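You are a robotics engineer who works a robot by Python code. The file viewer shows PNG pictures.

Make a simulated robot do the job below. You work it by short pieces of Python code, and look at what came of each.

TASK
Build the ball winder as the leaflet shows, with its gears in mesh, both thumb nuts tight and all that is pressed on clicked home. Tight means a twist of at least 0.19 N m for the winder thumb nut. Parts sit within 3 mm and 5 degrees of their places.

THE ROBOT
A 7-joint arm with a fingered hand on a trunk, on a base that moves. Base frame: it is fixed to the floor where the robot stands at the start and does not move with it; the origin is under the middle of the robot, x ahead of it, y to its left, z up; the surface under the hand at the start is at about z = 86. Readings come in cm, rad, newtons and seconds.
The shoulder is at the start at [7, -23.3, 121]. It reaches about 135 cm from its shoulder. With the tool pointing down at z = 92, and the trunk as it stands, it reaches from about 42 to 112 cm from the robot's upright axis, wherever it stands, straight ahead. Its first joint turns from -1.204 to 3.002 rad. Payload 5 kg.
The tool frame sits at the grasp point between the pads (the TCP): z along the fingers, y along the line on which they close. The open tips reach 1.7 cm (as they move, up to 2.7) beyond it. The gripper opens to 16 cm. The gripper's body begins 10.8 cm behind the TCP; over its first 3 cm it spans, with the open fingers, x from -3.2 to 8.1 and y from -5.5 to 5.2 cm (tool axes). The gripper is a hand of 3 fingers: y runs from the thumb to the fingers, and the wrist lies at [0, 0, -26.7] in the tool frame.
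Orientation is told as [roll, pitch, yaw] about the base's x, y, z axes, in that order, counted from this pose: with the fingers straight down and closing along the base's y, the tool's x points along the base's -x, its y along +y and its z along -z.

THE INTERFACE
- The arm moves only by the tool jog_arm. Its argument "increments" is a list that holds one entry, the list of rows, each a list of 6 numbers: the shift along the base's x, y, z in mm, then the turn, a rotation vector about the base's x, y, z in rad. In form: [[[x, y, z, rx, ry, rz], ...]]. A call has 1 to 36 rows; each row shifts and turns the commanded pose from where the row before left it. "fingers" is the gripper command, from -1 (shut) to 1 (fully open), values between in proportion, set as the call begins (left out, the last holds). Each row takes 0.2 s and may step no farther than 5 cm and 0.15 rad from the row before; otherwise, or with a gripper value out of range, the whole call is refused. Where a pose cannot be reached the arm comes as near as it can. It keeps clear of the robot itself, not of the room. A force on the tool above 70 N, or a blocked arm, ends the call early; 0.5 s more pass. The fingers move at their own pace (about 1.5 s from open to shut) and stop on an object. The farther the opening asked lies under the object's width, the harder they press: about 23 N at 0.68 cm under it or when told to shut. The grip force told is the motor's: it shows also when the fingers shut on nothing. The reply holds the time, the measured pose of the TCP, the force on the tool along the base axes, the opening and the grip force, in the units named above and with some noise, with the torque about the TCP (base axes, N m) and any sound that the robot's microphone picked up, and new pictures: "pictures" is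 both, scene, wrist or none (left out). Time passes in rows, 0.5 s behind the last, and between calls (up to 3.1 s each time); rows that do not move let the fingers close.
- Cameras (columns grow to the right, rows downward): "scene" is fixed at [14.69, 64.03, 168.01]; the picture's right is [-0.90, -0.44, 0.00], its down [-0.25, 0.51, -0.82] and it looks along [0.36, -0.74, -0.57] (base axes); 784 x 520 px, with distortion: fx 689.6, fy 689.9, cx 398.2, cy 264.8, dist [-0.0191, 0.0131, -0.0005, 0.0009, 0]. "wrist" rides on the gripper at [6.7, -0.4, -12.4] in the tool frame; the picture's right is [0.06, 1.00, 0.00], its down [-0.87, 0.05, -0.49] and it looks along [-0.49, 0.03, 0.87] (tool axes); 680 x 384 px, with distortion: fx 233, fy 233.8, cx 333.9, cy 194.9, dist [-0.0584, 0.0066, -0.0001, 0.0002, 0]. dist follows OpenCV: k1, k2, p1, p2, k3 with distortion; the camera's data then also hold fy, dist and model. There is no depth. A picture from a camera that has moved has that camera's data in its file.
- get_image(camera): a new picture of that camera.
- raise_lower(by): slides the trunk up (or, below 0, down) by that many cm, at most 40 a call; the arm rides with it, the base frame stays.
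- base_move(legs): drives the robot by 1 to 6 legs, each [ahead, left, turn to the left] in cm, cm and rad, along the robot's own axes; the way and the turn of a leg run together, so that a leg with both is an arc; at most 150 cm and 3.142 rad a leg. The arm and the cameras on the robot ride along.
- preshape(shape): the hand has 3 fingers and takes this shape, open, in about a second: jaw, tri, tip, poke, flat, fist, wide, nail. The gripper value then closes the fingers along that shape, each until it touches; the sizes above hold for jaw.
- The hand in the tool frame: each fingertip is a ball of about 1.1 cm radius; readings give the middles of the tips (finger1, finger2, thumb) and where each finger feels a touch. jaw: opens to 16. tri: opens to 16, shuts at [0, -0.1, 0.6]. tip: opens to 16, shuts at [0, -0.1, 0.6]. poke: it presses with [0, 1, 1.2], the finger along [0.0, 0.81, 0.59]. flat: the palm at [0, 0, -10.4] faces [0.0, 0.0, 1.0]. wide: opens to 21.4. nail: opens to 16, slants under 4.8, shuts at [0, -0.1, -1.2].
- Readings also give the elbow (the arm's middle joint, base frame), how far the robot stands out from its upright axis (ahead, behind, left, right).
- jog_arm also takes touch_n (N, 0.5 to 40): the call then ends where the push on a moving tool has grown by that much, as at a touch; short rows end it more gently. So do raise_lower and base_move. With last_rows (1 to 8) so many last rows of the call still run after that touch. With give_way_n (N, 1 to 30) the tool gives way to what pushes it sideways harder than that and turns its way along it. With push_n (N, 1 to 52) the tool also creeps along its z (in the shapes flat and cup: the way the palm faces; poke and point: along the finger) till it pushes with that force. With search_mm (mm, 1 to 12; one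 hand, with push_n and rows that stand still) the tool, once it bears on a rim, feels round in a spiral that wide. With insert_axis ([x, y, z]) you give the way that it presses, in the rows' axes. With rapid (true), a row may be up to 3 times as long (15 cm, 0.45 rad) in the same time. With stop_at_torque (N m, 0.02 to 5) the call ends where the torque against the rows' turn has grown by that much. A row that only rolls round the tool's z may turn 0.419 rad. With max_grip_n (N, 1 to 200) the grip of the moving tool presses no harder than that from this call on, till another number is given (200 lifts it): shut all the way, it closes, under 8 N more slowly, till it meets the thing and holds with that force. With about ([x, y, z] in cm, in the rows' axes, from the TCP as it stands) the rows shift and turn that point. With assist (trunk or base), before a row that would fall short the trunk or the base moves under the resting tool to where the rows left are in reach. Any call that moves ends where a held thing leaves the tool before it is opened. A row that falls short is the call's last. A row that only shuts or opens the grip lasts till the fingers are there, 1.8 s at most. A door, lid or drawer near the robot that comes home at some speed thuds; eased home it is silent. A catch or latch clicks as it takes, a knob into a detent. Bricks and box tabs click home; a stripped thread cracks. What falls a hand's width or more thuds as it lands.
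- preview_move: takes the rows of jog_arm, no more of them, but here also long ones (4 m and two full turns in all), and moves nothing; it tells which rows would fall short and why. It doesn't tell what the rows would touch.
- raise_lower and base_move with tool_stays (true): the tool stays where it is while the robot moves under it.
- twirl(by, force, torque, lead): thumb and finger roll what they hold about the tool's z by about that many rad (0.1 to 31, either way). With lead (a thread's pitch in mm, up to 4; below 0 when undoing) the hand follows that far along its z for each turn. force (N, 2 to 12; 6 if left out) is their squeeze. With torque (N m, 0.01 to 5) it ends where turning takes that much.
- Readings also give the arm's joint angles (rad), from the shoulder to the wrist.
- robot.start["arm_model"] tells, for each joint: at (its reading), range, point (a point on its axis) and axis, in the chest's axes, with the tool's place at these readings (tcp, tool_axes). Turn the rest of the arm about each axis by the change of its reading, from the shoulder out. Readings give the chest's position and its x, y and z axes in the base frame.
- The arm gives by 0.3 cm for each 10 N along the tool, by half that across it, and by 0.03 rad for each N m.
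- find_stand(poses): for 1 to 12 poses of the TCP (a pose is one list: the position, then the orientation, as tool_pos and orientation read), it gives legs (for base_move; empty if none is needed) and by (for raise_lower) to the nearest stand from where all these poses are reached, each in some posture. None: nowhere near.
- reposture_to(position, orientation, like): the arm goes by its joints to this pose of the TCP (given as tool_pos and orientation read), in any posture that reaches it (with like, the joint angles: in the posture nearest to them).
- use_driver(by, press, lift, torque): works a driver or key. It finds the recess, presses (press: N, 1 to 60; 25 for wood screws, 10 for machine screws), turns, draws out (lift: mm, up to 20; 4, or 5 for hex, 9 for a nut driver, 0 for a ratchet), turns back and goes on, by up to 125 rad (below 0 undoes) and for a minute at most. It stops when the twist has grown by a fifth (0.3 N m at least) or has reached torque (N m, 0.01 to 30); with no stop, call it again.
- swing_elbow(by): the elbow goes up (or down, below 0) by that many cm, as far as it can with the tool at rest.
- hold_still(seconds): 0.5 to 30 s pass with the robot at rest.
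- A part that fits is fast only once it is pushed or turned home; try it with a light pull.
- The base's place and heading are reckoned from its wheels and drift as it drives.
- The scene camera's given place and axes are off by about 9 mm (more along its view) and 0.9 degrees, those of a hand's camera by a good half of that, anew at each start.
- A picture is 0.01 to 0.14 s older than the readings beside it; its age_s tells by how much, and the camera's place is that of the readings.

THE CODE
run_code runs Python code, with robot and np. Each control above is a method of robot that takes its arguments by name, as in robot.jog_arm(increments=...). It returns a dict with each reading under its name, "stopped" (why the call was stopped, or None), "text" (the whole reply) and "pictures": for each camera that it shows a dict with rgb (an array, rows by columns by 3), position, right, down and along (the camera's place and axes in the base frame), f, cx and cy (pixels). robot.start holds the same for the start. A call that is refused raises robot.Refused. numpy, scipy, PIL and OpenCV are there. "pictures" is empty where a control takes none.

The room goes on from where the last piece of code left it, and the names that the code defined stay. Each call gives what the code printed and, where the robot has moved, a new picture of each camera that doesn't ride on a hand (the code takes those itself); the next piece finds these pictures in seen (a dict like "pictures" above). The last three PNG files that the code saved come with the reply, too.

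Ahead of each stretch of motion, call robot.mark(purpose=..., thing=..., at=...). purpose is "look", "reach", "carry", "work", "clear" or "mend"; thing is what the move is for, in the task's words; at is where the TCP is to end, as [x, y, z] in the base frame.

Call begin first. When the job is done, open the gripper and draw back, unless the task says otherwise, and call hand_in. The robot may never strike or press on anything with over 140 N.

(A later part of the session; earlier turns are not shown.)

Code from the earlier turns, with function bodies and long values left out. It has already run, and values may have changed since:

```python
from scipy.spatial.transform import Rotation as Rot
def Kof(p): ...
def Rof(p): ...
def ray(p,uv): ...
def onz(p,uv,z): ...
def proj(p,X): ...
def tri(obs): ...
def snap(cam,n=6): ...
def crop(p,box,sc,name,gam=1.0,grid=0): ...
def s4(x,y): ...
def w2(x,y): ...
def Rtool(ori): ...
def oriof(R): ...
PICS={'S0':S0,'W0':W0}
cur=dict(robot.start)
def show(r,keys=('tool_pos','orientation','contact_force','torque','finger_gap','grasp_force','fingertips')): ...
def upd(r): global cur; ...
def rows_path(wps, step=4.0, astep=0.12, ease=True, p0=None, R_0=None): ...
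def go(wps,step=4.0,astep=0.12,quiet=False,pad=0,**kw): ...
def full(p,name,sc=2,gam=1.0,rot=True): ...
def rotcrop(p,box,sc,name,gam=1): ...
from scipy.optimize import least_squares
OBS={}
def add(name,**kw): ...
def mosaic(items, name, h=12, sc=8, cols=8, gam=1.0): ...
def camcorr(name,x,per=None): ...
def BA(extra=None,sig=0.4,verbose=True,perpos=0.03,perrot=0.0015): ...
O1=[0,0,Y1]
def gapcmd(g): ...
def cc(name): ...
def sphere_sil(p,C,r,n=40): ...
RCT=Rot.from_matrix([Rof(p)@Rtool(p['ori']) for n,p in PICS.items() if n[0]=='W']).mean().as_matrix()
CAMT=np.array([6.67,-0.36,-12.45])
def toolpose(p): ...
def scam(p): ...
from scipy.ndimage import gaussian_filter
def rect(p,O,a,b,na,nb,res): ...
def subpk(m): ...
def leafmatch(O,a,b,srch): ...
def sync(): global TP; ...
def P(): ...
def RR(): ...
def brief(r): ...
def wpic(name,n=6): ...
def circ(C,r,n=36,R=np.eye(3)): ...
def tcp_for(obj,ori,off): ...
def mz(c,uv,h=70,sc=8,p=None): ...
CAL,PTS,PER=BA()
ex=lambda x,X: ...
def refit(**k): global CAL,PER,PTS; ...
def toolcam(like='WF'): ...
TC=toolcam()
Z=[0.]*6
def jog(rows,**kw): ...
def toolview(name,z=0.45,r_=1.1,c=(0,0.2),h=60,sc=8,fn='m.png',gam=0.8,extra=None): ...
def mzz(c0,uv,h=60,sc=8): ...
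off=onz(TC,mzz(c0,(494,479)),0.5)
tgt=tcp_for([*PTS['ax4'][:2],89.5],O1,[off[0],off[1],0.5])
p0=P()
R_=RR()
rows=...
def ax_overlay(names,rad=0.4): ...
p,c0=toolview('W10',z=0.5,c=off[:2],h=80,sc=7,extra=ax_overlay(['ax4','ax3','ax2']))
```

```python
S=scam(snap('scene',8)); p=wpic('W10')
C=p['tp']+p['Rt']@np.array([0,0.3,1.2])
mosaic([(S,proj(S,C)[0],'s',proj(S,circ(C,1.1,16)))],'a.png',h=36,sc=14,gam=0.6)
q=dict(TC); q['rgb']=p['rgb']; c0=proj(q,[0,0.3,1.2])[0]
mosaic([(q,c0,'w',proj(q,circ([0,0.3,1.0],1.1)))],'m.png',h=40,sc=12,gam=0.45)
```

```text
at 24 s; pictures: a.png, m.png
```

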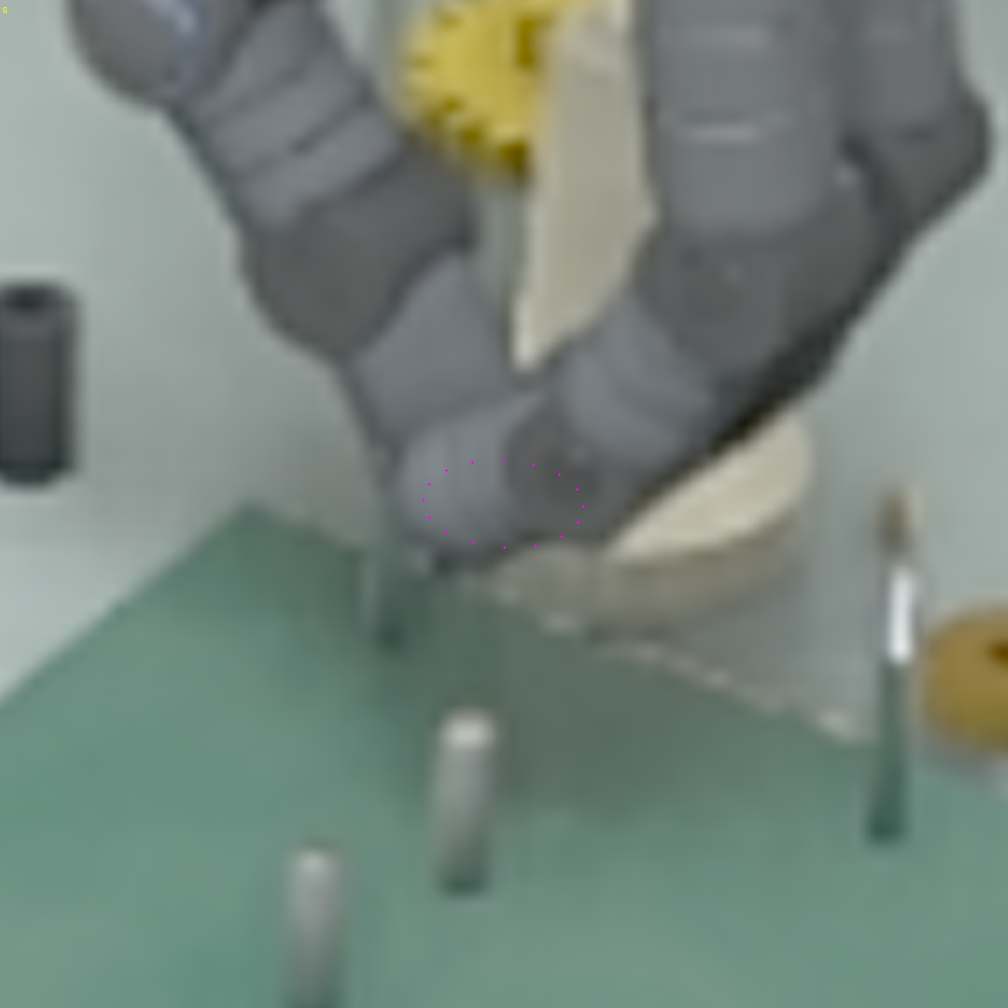

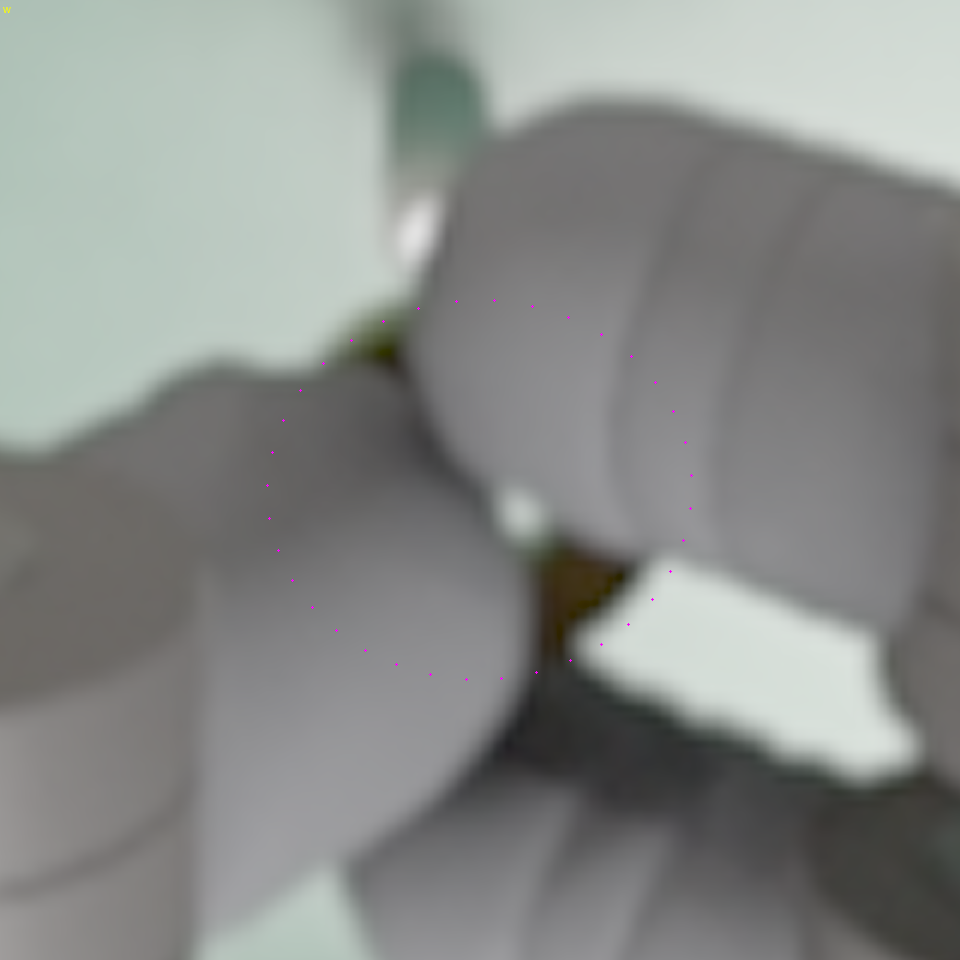

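```python
e1=[mz(c0,u,40,12) for u in [(340,350),(365,327),(400,307)]]; e2=[mz(c0,u,40,12) for u in [(582,634),(605,600),(630,570)]]
for zt in (0.95,1.15,1.35):
    def f(x): return [np.hypot(*(onz(TC,u,zt+0.4)[:2]-x))-1.1 for u in e1]+[np.hypot(*(onz(TC,u,zt)[:2]-x))-1.1 for u in e2]
    s=least_squares(f,[0,0.1]); print(zt,s.x,np.round(s.fun,2),'hole spot top',onz(TC,mz(c0,(520,515),40,12),zt),'bottom',onz(TC,mz(c0,(520,515),40,12),zt+.4))
mosaic([(p,proj(p,PTS[n])[0],n) for n in ['ax1','ax2','ax3','ax4','sFR','sBR','gst','sBL','sFL','bBL','bFL']],'m.png',h=12,sc=10,cols=6)
full(p,'w.png')
```

```text
0.95 [-0.28 -0.03] [-0.1  -0.01  0.07 -0.06 -0.04  0.05] hole spot top [-0.07  0.51  0.95] bottom [-0.27  0.54  1.35]
1.15 [-0.36 -0.  ] [-0.09 -0.01  0.07 -0.05 -0.04  0.04] hole spot top [-0.17  0.52  1.15] bottom [-0.38  0.55  1.55]
1.35 [-0.43  0.03] [-0.09 -0.01  0.06 -0.04 -0.04  0.03] hole spot top [-0.27  0.54  1.35] bottom [-0.48  0.56  1.75]
at 24 s; pictures: m.png, w.png
```

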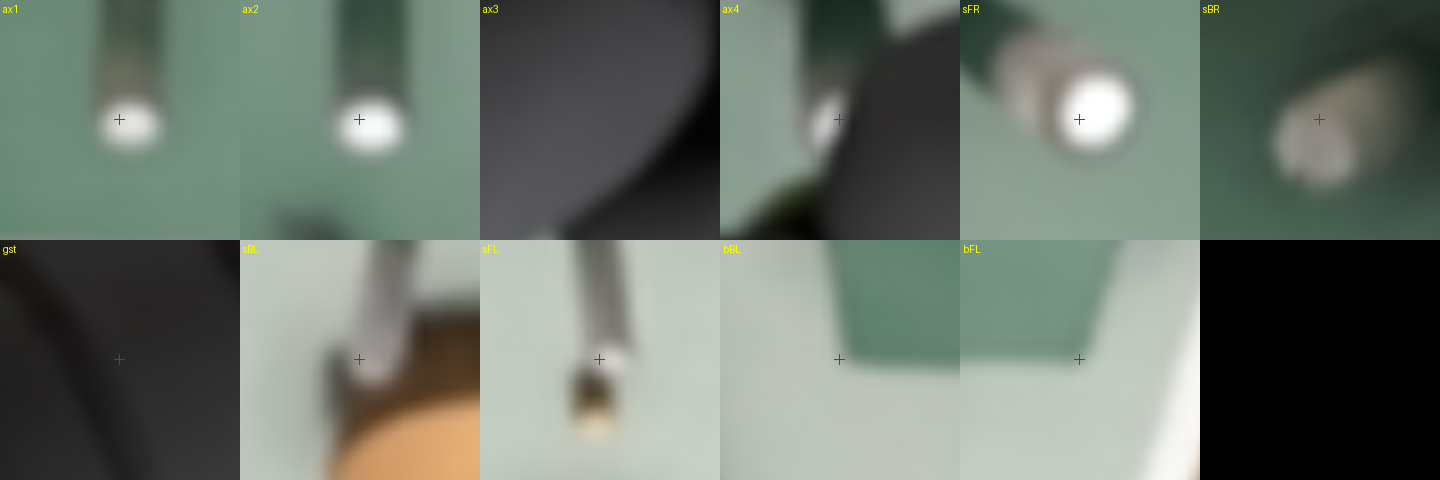

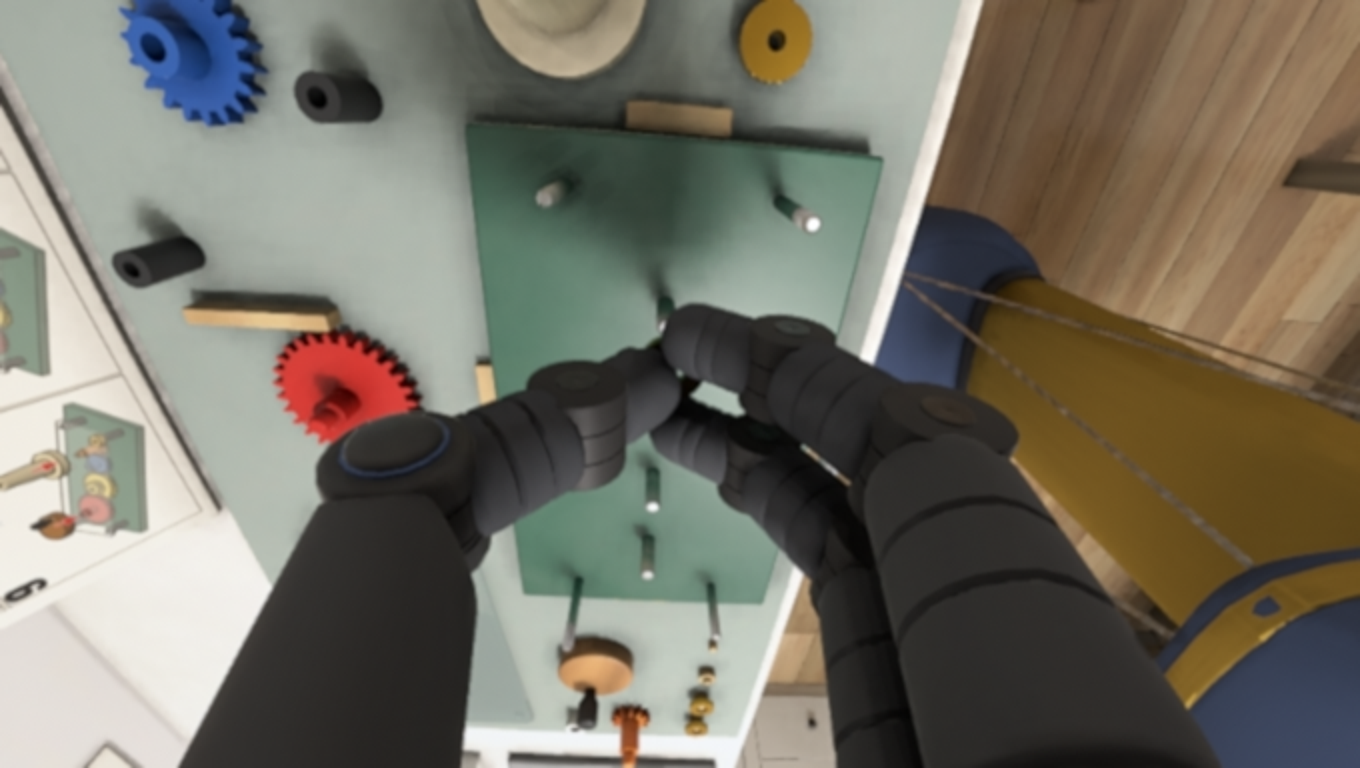

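```python
def addm(cam,p,picks,h=12,sc=10):
    # picks: name -> (dx,dy) offset in mosaic px from the projected point
    for n,d in picks.items(): OBS[n][cam]=proj(p,PTS[n])[0]+np.array(d)/sc
addm('W10',p,{'ax1':(11,6),'ax2':(11,8),'sFR':(16,-7),'sBR':(-5,30),'sBL':(12,10),'sFL':(12,0),'bBL':(10,5),'bFL':(8,2)})
add('bBR',W10=(467,125)); add('bFR',W10=(882,158)); add('nut2',W10=(777,41)); add('blk2',W10=(317,97)); add('blk1',W10=(130,270)); add('blue',W10=(153,46))
refit(); TC=toolcam()
def vpose(name):
    q=cc(name); R=Rof(q).T@Rof(TC); return q['position']-R@TC['position'],R
vp,vR=vpose('W10'); print(vp,oriof(vR).round(4).tolist())
for k in ['ax1','ax2','ax3','ax4','sFR','sBR','sBL','sFL','gst']: print(k,PTS[k])
off=np.array([-0.1,0.24,1.65]); d=PTS['ax4']-(vp+vR@off); print(d)
```

```text
cal [ 0.04 -0.27  0.48] [ 7.  -3.2 -2.1] [-0.07 -0.39 -1.01] [-1.1 -8.3  1.3]
sd [0.06 0.08 0.1 ] [1.9 1.8 1.9]
S0 46 rms 0.23 [('blk4', [0.4, 0.8])] 
W0 14 rms 0.52 [('gst', [0.1, -1.1]), ('bBL', [1.0, 0.2]), ('knob', [-1.6, -1.0]), ('blk4', [-1.0, 0.2])] [-0.2 -0.4  0.2 -0.3  0.  -1. ]
W10 14 rms 0.15 [] [ 0.4 -0.5 -0.5  0.2  0.4 -2.9]
WA 26 rms 0.36 [('sBR', [-0.2, 1.0]), ('knob', [1.4, 0.4])] [ 0.2 -0.  -0.1  1.1  1.8  0.5]
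WB 29 rms 0.29 [('bBR', [-0.5, -1.1]), ('blk1', [1.2, 0.0])] [-0.5  0.2 -0.7  0.1  0.2 -0.6]
WC 26 rms 0.3 [('blk1', [-1.1, -0.1]), ('cH2', [0.3, 0.9])] [-0.1  0.8  0.7 -0.4  0.2  0.2]
WD 13 rms 0.38 [('bBL', [-0.4, -0.8]), ('otop', [0.2, 1.4])] [ 0.3  0.8  1.2  0.8 -1.   1.3]
WE 3 rms 0.18 [] [-0.1  0.5 -0.3  0.3 -1.   1.6]
WF 3 rms 0.04 [] [-0.6 -0.7 -0.3 -1.5 -1.   0. ]
WL1 13 rms 0.09 [] [ 0.7 -0.6 -0.2  0.9  0.7  0.7]
WL2 12 rms 0.05 [] [-0.   0.2  0.5 -0.2 -1.  -1. ]
[ 53.5  -41.28  96.4 ] [0.0022, -0.0024, 1.4007]
ax1 [ 56.01 -26.83  91.43]
ax2 [ 55.11 -31.86  91.47]
ax3 [ 54.11 -37.32  91.5 ]
ax4 [ 53.4  -41.08  91.5 ]
sFR [ 48.48 -44.79  93.45]
sBR [ 56.78 -46.31  92.36]
sBL [ 60.89 -23.7   93.45]
sFL [ 52.61 -22.2   92.44]
gst [ 61.46 -35.54  90.27]
[ 0.12  0.06 -3.25]
at 24 s; pictures: none, as the robot has not moved
```

```python
rows=[[d[0]*10,d[1]*10,-10,0,0,0],[0,0,-10,0,0,0],[0,0,-6,0,0,0]]+[[0,0,-2,0,0,0]]*8+[Z,Z]
r=jog(rows,touch_n=2.0)
p,c0=toolview('Wt',z=1.25,c=off[:2],h=50,sc=9,gam=0.5,extra=ax_overlay(['ax4']))
```

```text
t 27.2 TP [ 53.72 -41.25  92.63] [0.0, -0.003, 1.401] read [53.65, -41.28, 92.56] F [0.6, 2.5, -1.1] T [0.02, -0.03, -0.01] gap 0.42 grip 15.1 stop stopped in row 11: the force on the tool changed by as much as was asked; the commanded pose now lies on the row's line, as far along as the tool got
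    fingertips: [[1.51, 0.81, 0.44], [-1.55, 0.66, 0.42], [0.03, -0.81, 0.22]]
    touch: [[0.9, 0.56, 1.22], [-0.78, 0.15, 1.35], [0.15, -0.67, 1.34]]
    stopped in row 11: the force on the tool changed by as much as was asked; the commanded pose now lies on the row's line, as far along as the tool got
at 27 s; pictures: scene, m.png
```

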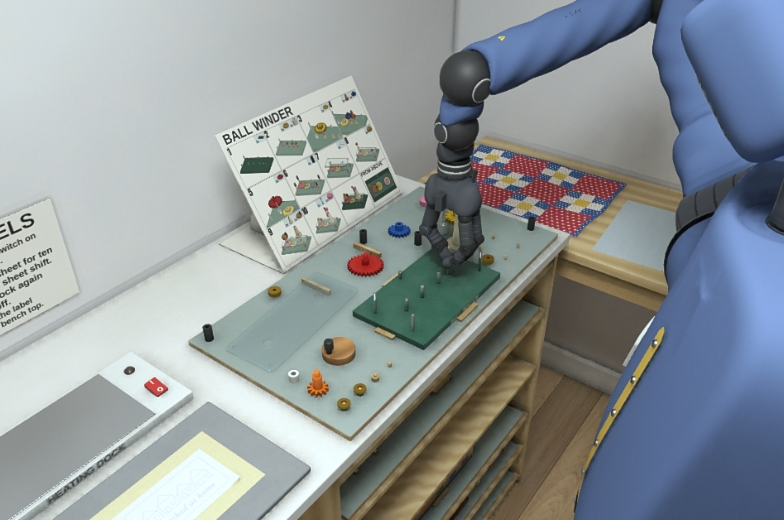

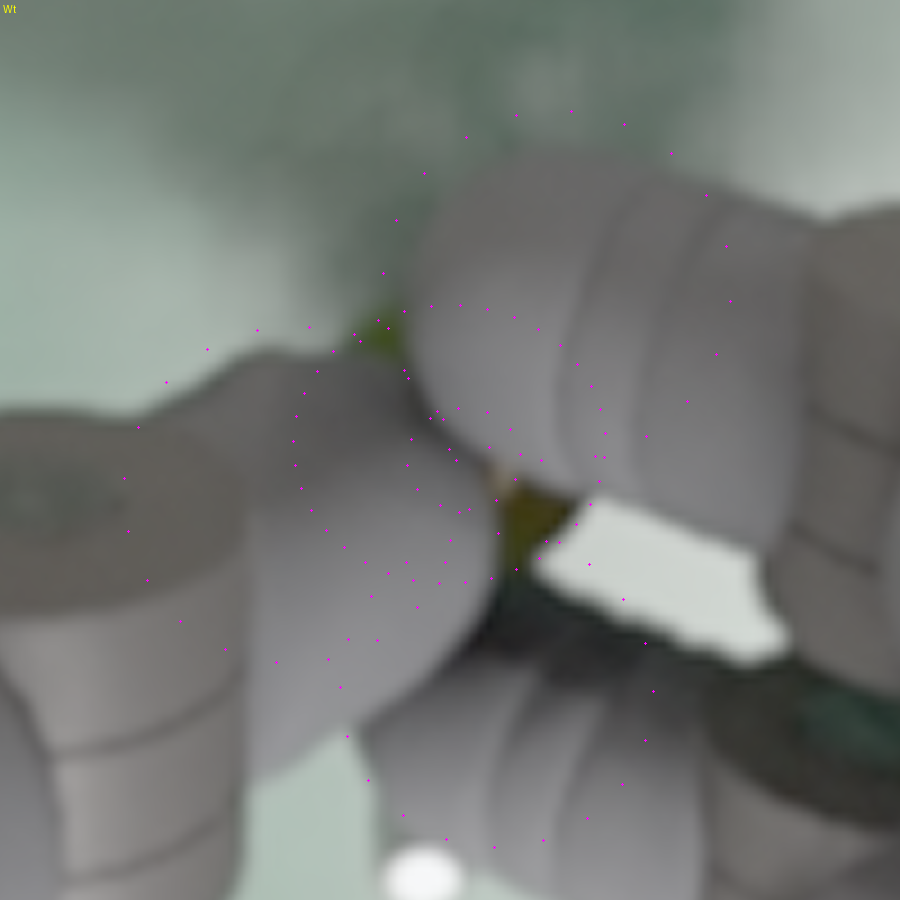

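```python
robot.mark(purpose='clear',thing='brass washer',at=[53.6,-41.2,96.5])
r=jog([[0,0.4,0,0,0,0],Z,Z],fingers=gapcmd(3.2))
p,c0=toolview('Wt',z=1.25,c=off[:2],h=70,sc=7,gam=0.8,extra=lambda p: proj(p,circ([*PTS['ax4'][:2],89.2],1.1)))
```

```text
t 28.6 TP [ 53.79 -41.14  92.56] [-0.0, 0.0, 1.402] read [53.69, -41.31, 92.61] F [0.7, 1.0, 0.5] T [0.0, -0.03, -0.01] gap 3.21 grip 0.0 stop None
    mean force: [-0.06, 0.12, 0.47]
    fingertips: [[1.47, 2.69, 0.71], [-1.49, 2.62, 0.6], [0.01, -2.76, 0.57]]
at 29 s; pictures: scene, m.png
```

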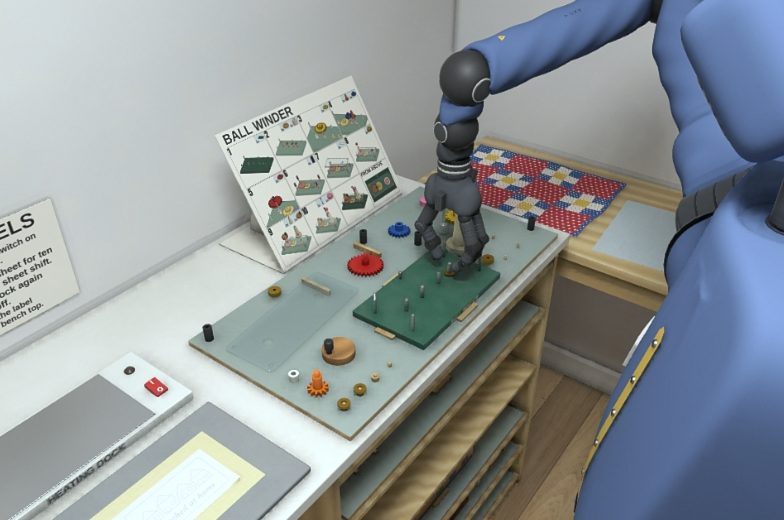

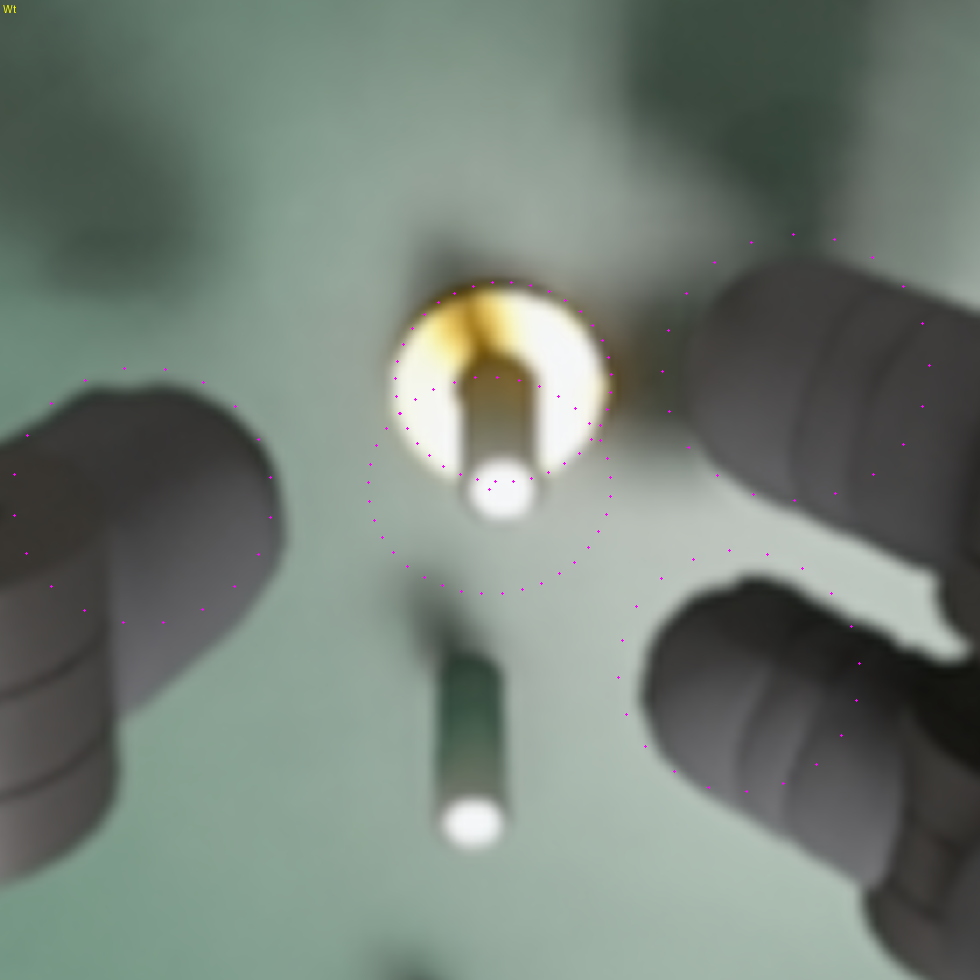

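```python
PICS['W11']=PICS['Wt']
OBS['ax4']['W11']=mz(c0,(502,489),70,7); OBS['ax3']['W11']=mz(c0,(473,824),70,7)
from scipy.ndimage import map_coordinates
def sample(p,uv): return np.stack([map_coordinates(p['rgb'][...,k],[uv[:,1],uv[:,0]],order=1,mode='nearest') for k in range(3)],1)
def fitcirc(p,C,r,w=0.3,angs=None,free=False,sign=0,minstep=12,dark=None,it=2,chan=None):
    C=np.array(C,float); angs=np.linspace(0,2*np.pi,48,endpoint=False) if angs is None else np.array(angs)
    for _ in range(it):
        pts=[]
        for a in angs:
            rs=np.arange(r-w,r+w+1e-6,0.02); dv=np.array([np.cos(a),np.sin(a),0]); X=C+rs[:,None]*dv
            c=sample(p,proj(p,X)); 
            if chan is not None: c=(c@np.array(chan,float))[:,None]
            g=gaussian_filter(c,(2,0),order=(1,0),mode='nearest'); m=np.linalg.norm(g,axis=1) if sign==0 else sign*g.sum(1)
            i=int(np.argmax(m))
            if i<2 or i>len(rs)-3 or np.linalg.norm(c[max(i-5,0)]-c[min(i+5,len(rs)-1)])<minstep: continue
            if dark and sample(p,proj(p,X))[[0,-1]].mean(1).min()<dark: continue
            di=0.5*(m[i-1]-m[i+1])/(m[i-1]-2*m[i]+m[i+1]-1e-9); pts.append(C+(rs[i]+0.02*di)*dv)
        pts=np.array(pts)
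        s=least_squares(lambda x:np.hypot(*(pts[:,:2]-x[:2]).T)-(x[2] if free else r),[C[0],C[1],r][:3 if free else 2],loss='cauchy',f_scale=0.03)
        C[:2]=s.x[:2]; r=s.x[2] if free else r; w=min(w,0.22)
    return C,r,pts,float(np.median(np.abs(s.fun)))
def rel(name,X):
    # world-axes vector from the TCP to X, as seen in that picture
    return np.array(X)-vpose(name)[0]
def pick_washer_hover(n):
    g=tcp_for([*PTS[n][:2],88.5],O1,[0,0.25,0.65])
    robot.mark(purpose='reach',thing='brass washer',at=[float(x) for x in g])
    p0=P(); go([(p0+[0,0,2.5],O1),(p0+[0,4,3.8],O1),(g+[0,-5,7],O1),(g+[0,0,2.4],O1)])
    p=wpic('Wh'); C,r_,pts,e=fitcirc(p,PTS[n],1.1,free=True); print(C,r_,len(pts),e)
    mosaic([(p,proj(p,C)[0],n,proj(p,pts))],'m.png',h=50,sc=8,gam=0.8); return C
C=pick_washer_hover('w2')
```

```text
t 31.5 TP [54.58 -5.82 91.68] [0.003, -0.001, 1.39] read [54.52, -5.78, 91.62] F [0.1, -0.2, -0.3] T [-0.01, -0.01, 0.0] gap 3.21 grip 0.1 stop None
    fingertips: [[1.47, 2.69, 0.71], [-1.49, 2.62, 0.6], [0.01, -2.76, 0.57]]
[54.23 -5.73 88.76] 1.069518680557083 48 0.004207716840630815
at 31 s; pictures: scene, m.png
```

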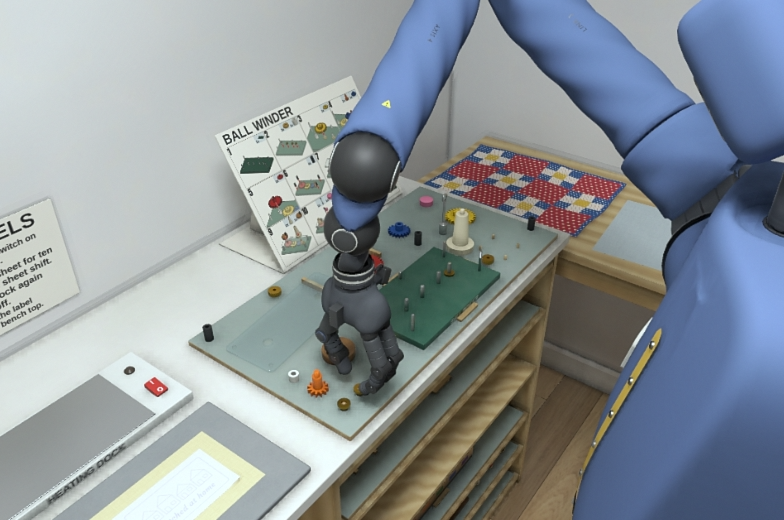

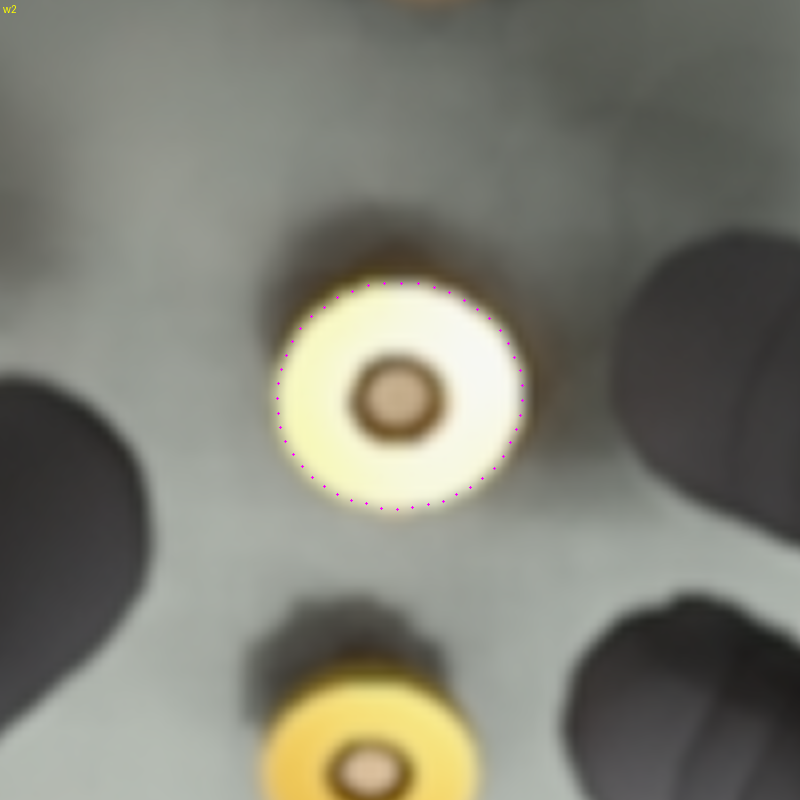

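```python
def descend_to(C,off,ori,ztcp,extra=0.25,fast=0.7,**kw):
    vp,vR=vpose('Wh'); g=tcp_for([C[0],C[1],0],ori,[off[0],off[1],0]); d=g-vp; dz=ztcp-vp[2]
    rot=Rot.from_matrix(Rtool(ori)@vR.T).as_rotvec()
    n=max(1,int(np.ceil((-dz-0.5)/fast)))
    rows=[[d[0]*10/min(n,2)*(i<2),d[1]*10/min(n,2)*(i<2),(dz+0.5)*10/n,*(rot*(i==0))] for i in range(n)]
    m=int(np.ceil((0.5+extra)/0.25)); rows+=[[0,0,-(0.5+extra)*10/m,0,0,0]]*m
    return jog(rows,**kw)
def carry(xy,z,ori,via=(),lift=((0,0,4),(0,0,8)),**kw):
    p0=P(); R_=RR(); l=[[*x,0,0,0] for x in lift]; p1=p0+np.sum(lift,0)/10
    rows=l+rows_path(list(via)+[([xy[0],xy[1],z],ori)],p0=p1,R_0=R_)
    return jog(rows,**kw)
r=descend_to(C,(0,0.28),O1,89.15,touch_n=2.0)
r=jog([[0,0,0.3,0,0,0],Z,Z,Z],fingers=-1,max_grip_n=5)
p,c0=toolview('Wt',fn='a.png')
```

```text
t 33.5 TP [54.52 -5.8  89.05] [0.003, -0.001, 1.4] read [54.41, -5.86, 89.16] F [-0.7, 0.3, 0.8] T [-0.02, 0.06, 0.0] gap 3.25 grip 0.1 stop stopped in row 6: the force on the tool changed by as much as was asked; the commanded pose now lies on the row's line, as far along as the tool got
    fingertips: [[1.47, 2.69, 0.71], [-1.49, 2.62, 0.6], [0.01, -2.76, 0.57]]
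    touch: [[1.63, 2.53, 1.85], -, -]
    stopped in row 6: the force on the tool changed by as much as was asked; the commanded pose now lies on the row's line, as far along as the tool got
t 35.1 TP [54.49 -5.85 89.06] [0.002, -0.001, 1.4] read [54.39, -5.91, 89.17] F [0.8, 0.7, 1.1] T [0.03, -0.01, 0.03] gap 0.96 grip 5.1 stop None
    mean force: [1.14, -0.39, 1.45]
    fingertips: [[1.48, 1.23, 0.59], [-1.51, 1.5, 0.6], [-0.08, -1.7, 0.5]]
    touch: [[0.74, 0.91, 0.7], [-0.81, 0.98, 0.66], [-0.01, -0.78, 0.67]]
at 35 s; pictures: scene, a.png
```

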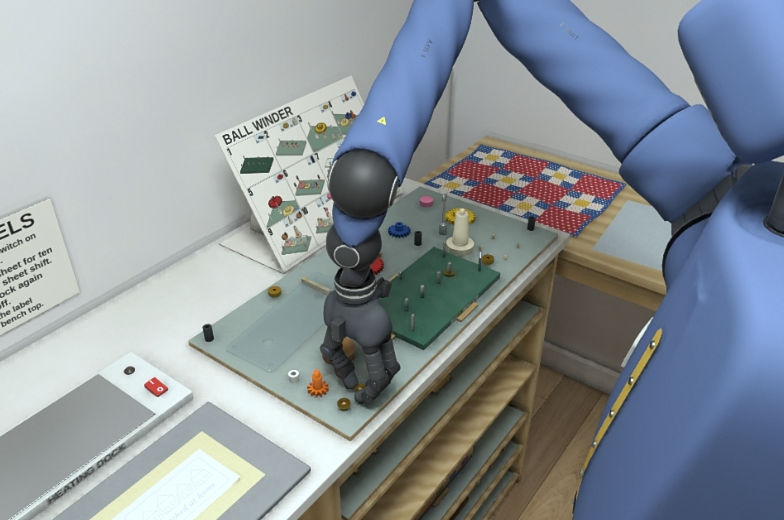

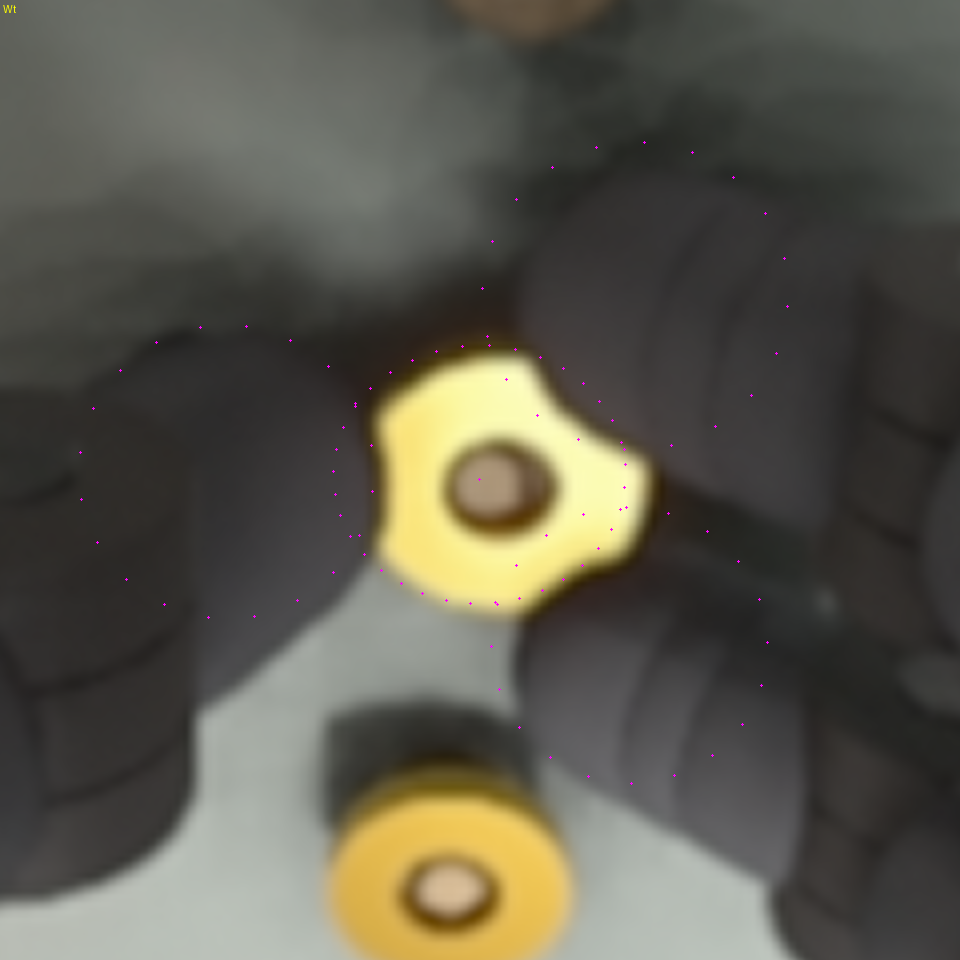

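```python
tgt=tcp_for([*PTS['ax3'][:2],89.5],O1,[0,0.33,0.5])
robot.mark(purpose='carry',thing='brass washer',at=[float(tgt[0]),float(tgt[1]),91.0])
p0=P(); r=carry(tgt,96.2,O1,via=[(p0+[0,-1.5,5],O1),(p0+[0,-6,7.1],O1)])
p,c0=toolview('W12',z=0.5,c=(0,0.33),h=80,sc=7,extra=ax_overlay(['ax4','ax3','ax2']))
mosaic([(p,proj(p,PTS[n])[0],n) for n in ['ax1','ax2','ax3','ax4','sFR','sBR','gst','sBL','sFL','bBL','bFL','bFR']],'a.png',h=12,sc=10,cols=6)
```

```text
t 36.3 TP [54.49 -5.95 90.71] [0.005, -0.001, 1.401] read [54.38, -5.97, 90.67] F [-0.5, 0.1, 0.2] T [-0.01, 0.0, 0.02] gap 0.01 grip 5.0 stop stopped in row 4: the held thing left the tool; the commanded pose is now the measured one
    fingertips: [[1.48, 0.66, 0.58], [-1.51, 0.94, 0.67], [-0.03, -0.96, 0.54]]
    stopped in row 4: the held thing left the tool; the commanded pose is now the measured one
at 36 s; pictures: scene, m.png, a.png
```

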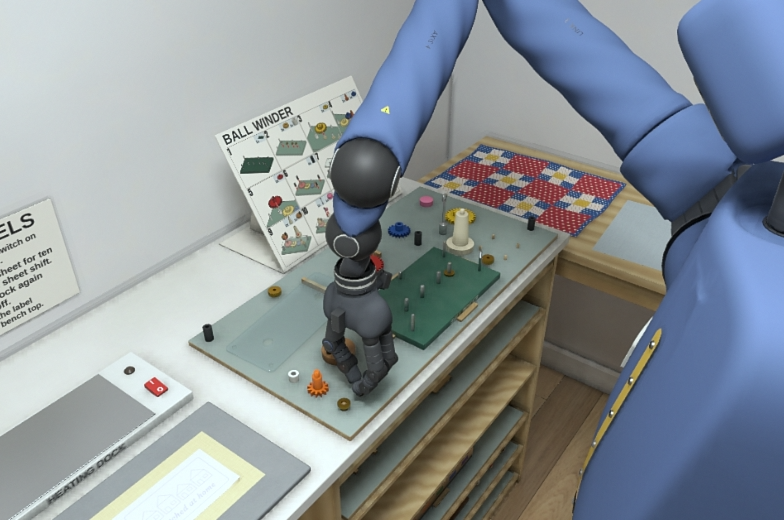

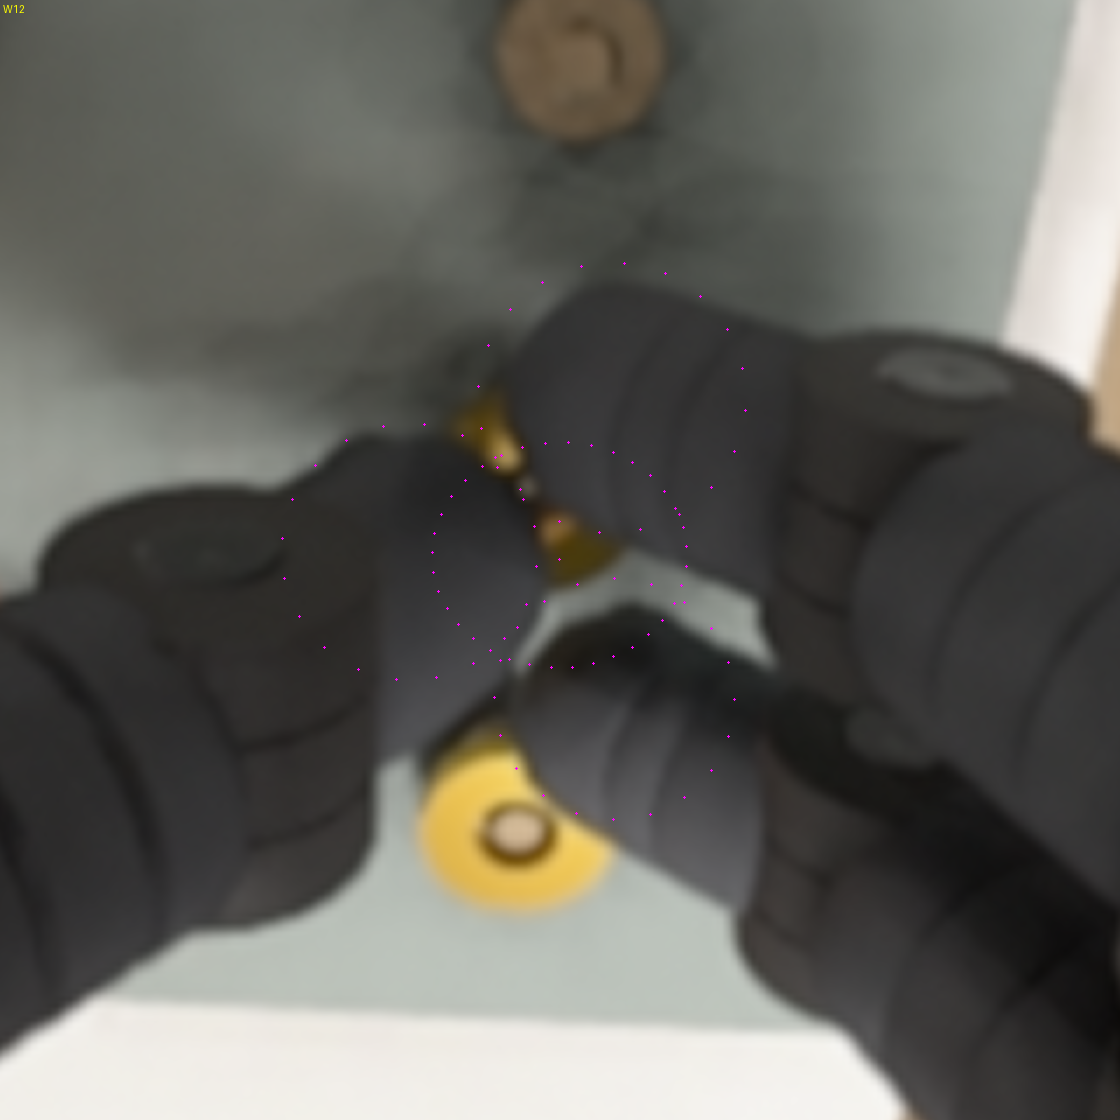

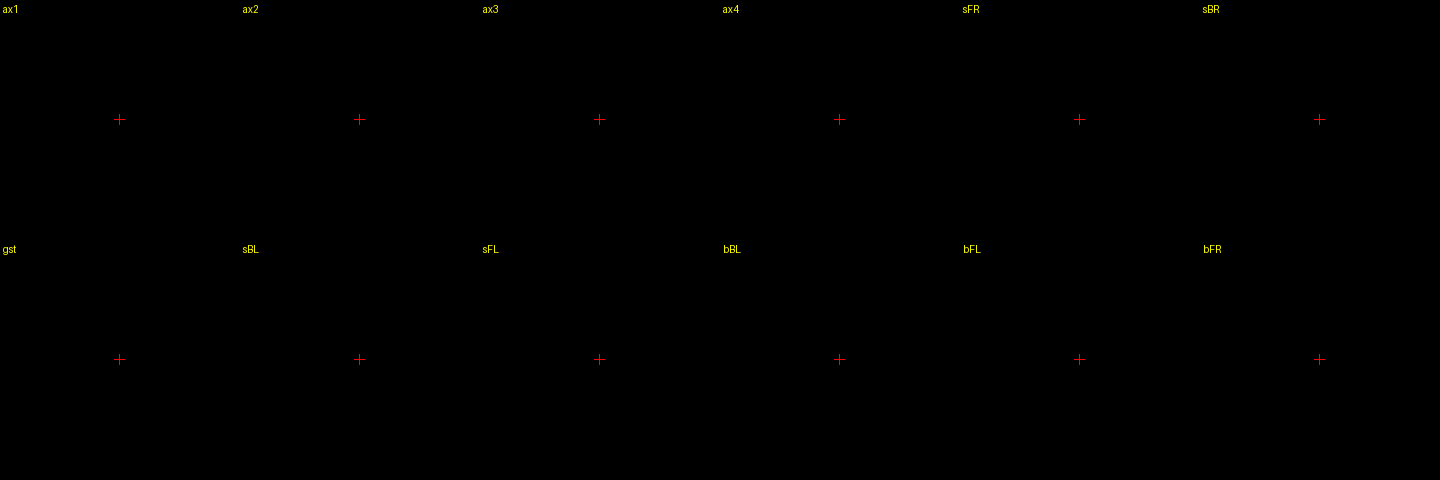

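```python
robot.mark(purpose='mend',thing='brass washer',at=[54.5,-5.8,89.0])
p0=P(); r=go([(p0+[0,0.1,4.6],O1)],step=2.5)
r=upd(robot.preshape(shape='nail')); brief(r)
r=go([([54.55,-5.8,92.5],O1)],step=0.5,fingers=gapcmd(3.0))
p,c0=toolview('Wh',z=0,h=90,sc=6,gam=0.6,extra=lambda p: proj(p,circ(PTS['w2'],1.1)))
S=scam(snap('scene',8)); tipsW=[p['tp']+p['Rt']@t for t in p['tips']]
mosaic([(S,proj(S,p['tp'])[0],'s',np.vstack([sphere_sil(S,t,1.1,16) for t in tipsW]))],'a.png',h=44,sc=12,gam=0.6)
```

```text
t 37.3 TP [54.36 -5.86 95.35] [-0.004, -0.0, 1.392] read [54.21, -5.94, 95.3] F [0.5, 0.9, 0.2] T [-0.05, 0.05, 0.0] gap 0.01 grip 5.4 stop None
    fingertips: [[1.52, 0.52, 0.6], [-1.51, 0.63, 0.49], [0.0, -0.82, 0.36]]
t 38.2 TP [54.22 -5.78 95.22] [-0.002, -0.001, 1.393] read [54.12, -5.92, 95.23] F [-0.4, -0.8, 1.1] T [-0.01, 0.0, -0.04] gap 15.97 grip 0.1 stop None
    fingertips: [[1.53, 8.65, 0.71], [-1.49, 8.63, 0.82], [0.02, -8.66, 0.63]]
t 40.1 TP [54.66 -6.05 92.64] [-0.001, -0.001, 1.395] read [54.62, -6.05, 92.7] F [0.0, 0.2, -0.7] T [0.03, 0.02, 0.02] gap 5.05 grip 0.1 stop None
    fingertips: [[1.51, 2.98, -1.1], [-1.52, 3.03, -1.09], [0.0, -4.28, -0.18]]
at 41 s; pictures: scene, m.png, a.png
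```

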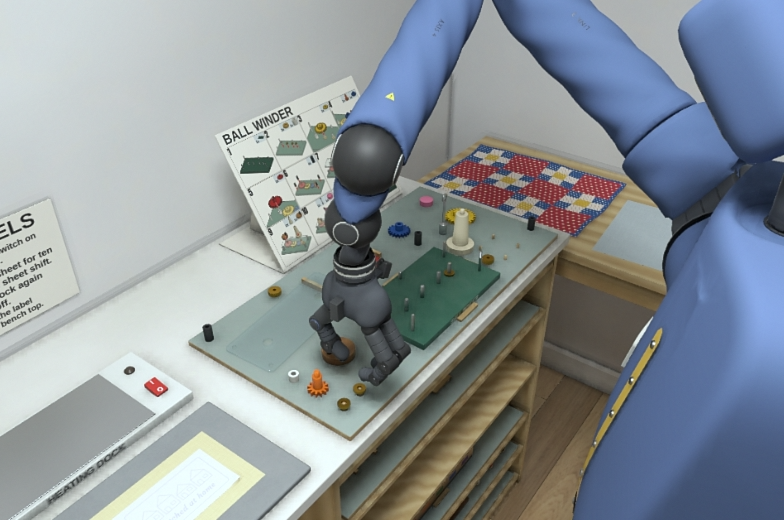

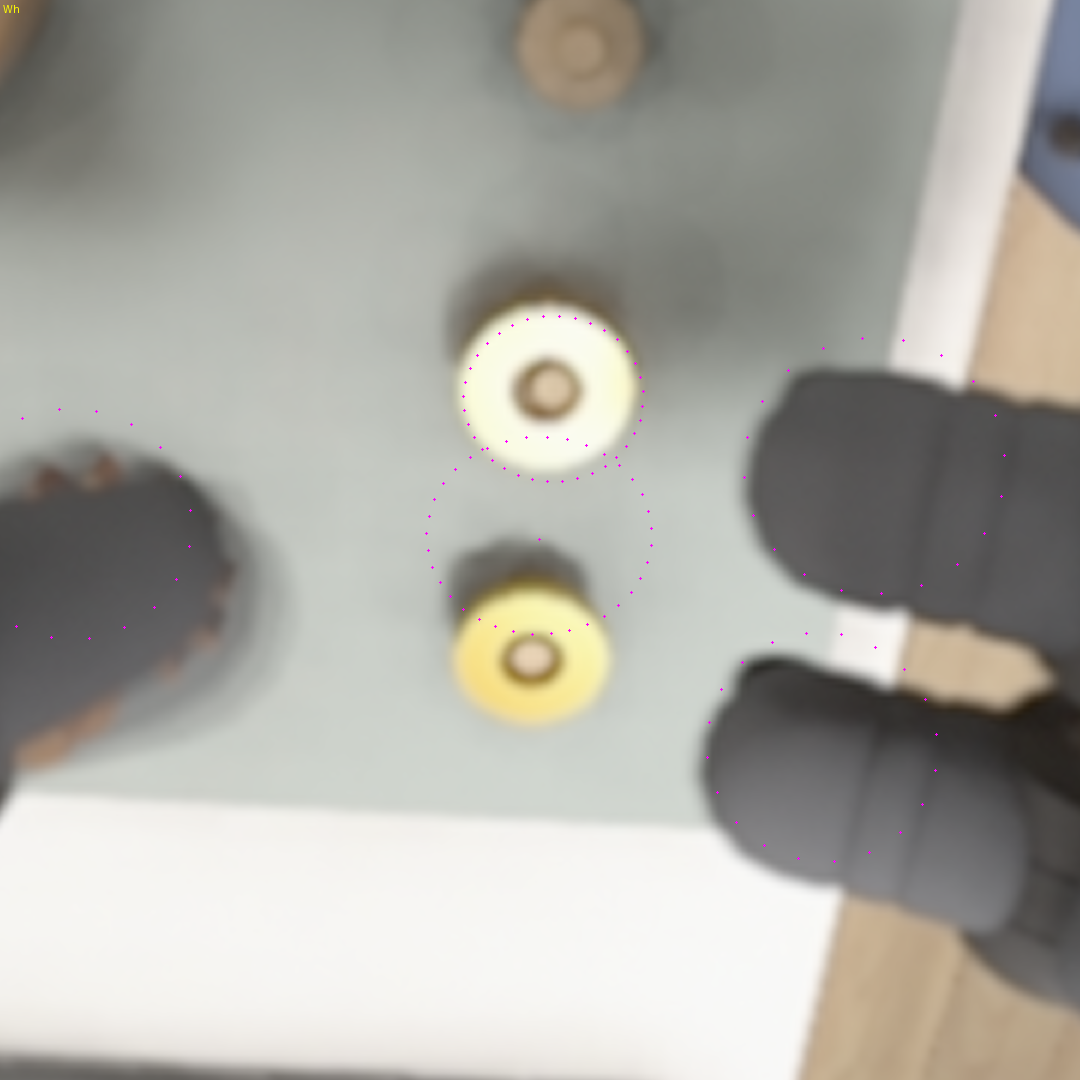

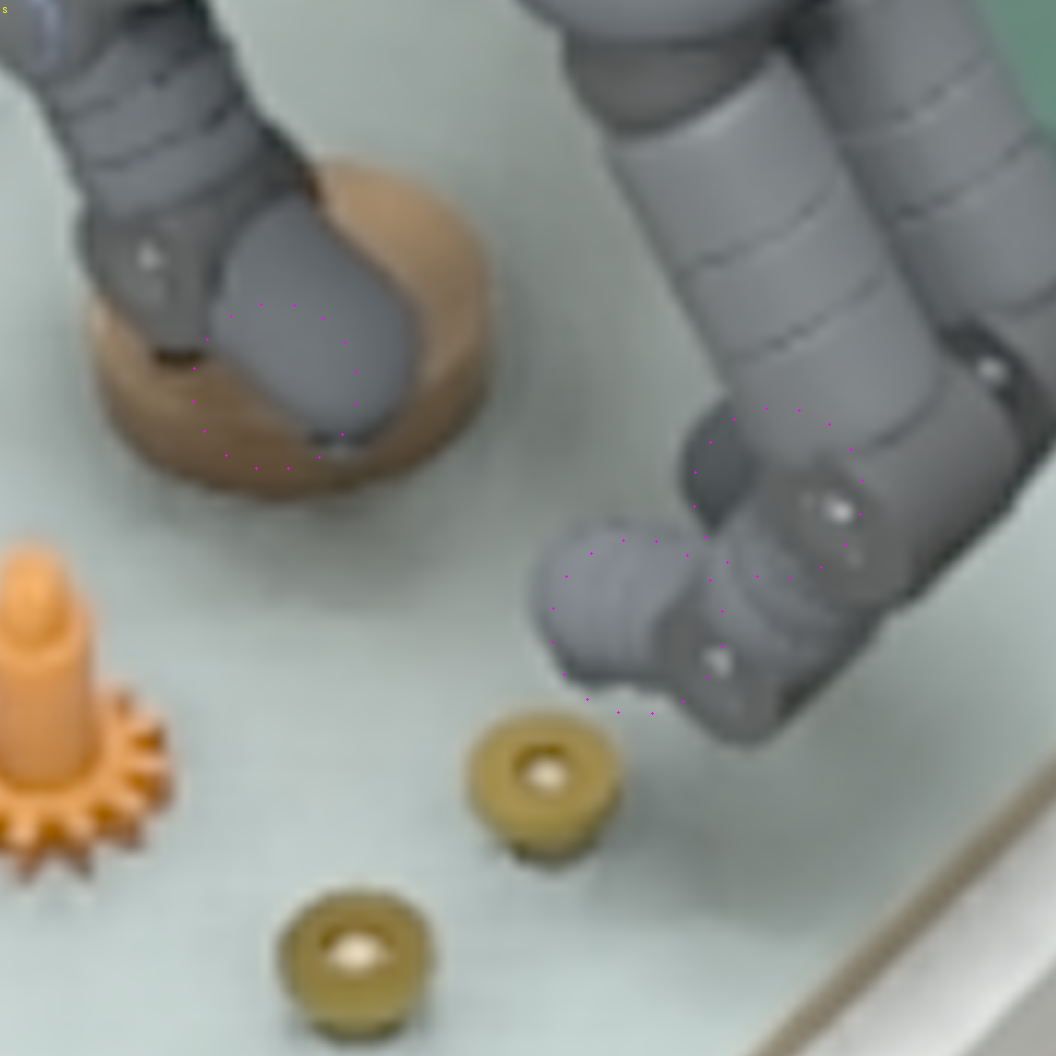

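```python
r=upd(robot.hold_still(seconds=0.5)); brief(r)
def sceneview(fn='a.png',h=44,sc=12,gam=0.6,at=None,extra=None):
    S=scam(snap('scene',8)); tp,Rt=sync(); tipsW=[tp+Rt@np.array(t) for t in cur['fingertips']]
    pts=[sphere_sil(S,t,1.1,16) for t in tipsW]
    if extra is not None: pts.append(proj(S,extra))
    mosaic([(S,proj(S,tp if at is None else at)[0],'s',np.vstack(pts))],fn,h=h,sc=sc,gam=gam); return S
p,c0=toolview('Wh',z=0,h=90,sc=6,gam=0.6,extra=lambda p: proj(p,circ(PTS['w2'],1.1)))
S=sceneview()
```

```text
t 41.1 TP [54.68 -6.05 92.64] [-0.001, -0.001, 1.394] read [54.63, -6.05, 92.7] F [0.0, 0.6, 0.7] T [0.0, -0.01, 0.02] gap 3.1 grip 0.1 stop None
    mean force: [0.5, 0.02, 0.23]
    fingertips: [[1.49, 2.51, -1.24], [-1.52, 2.42, -1.17], [-0.01, -2.76, -1.28]]
at 41 s; pictures: scene, m.png, a.png
```

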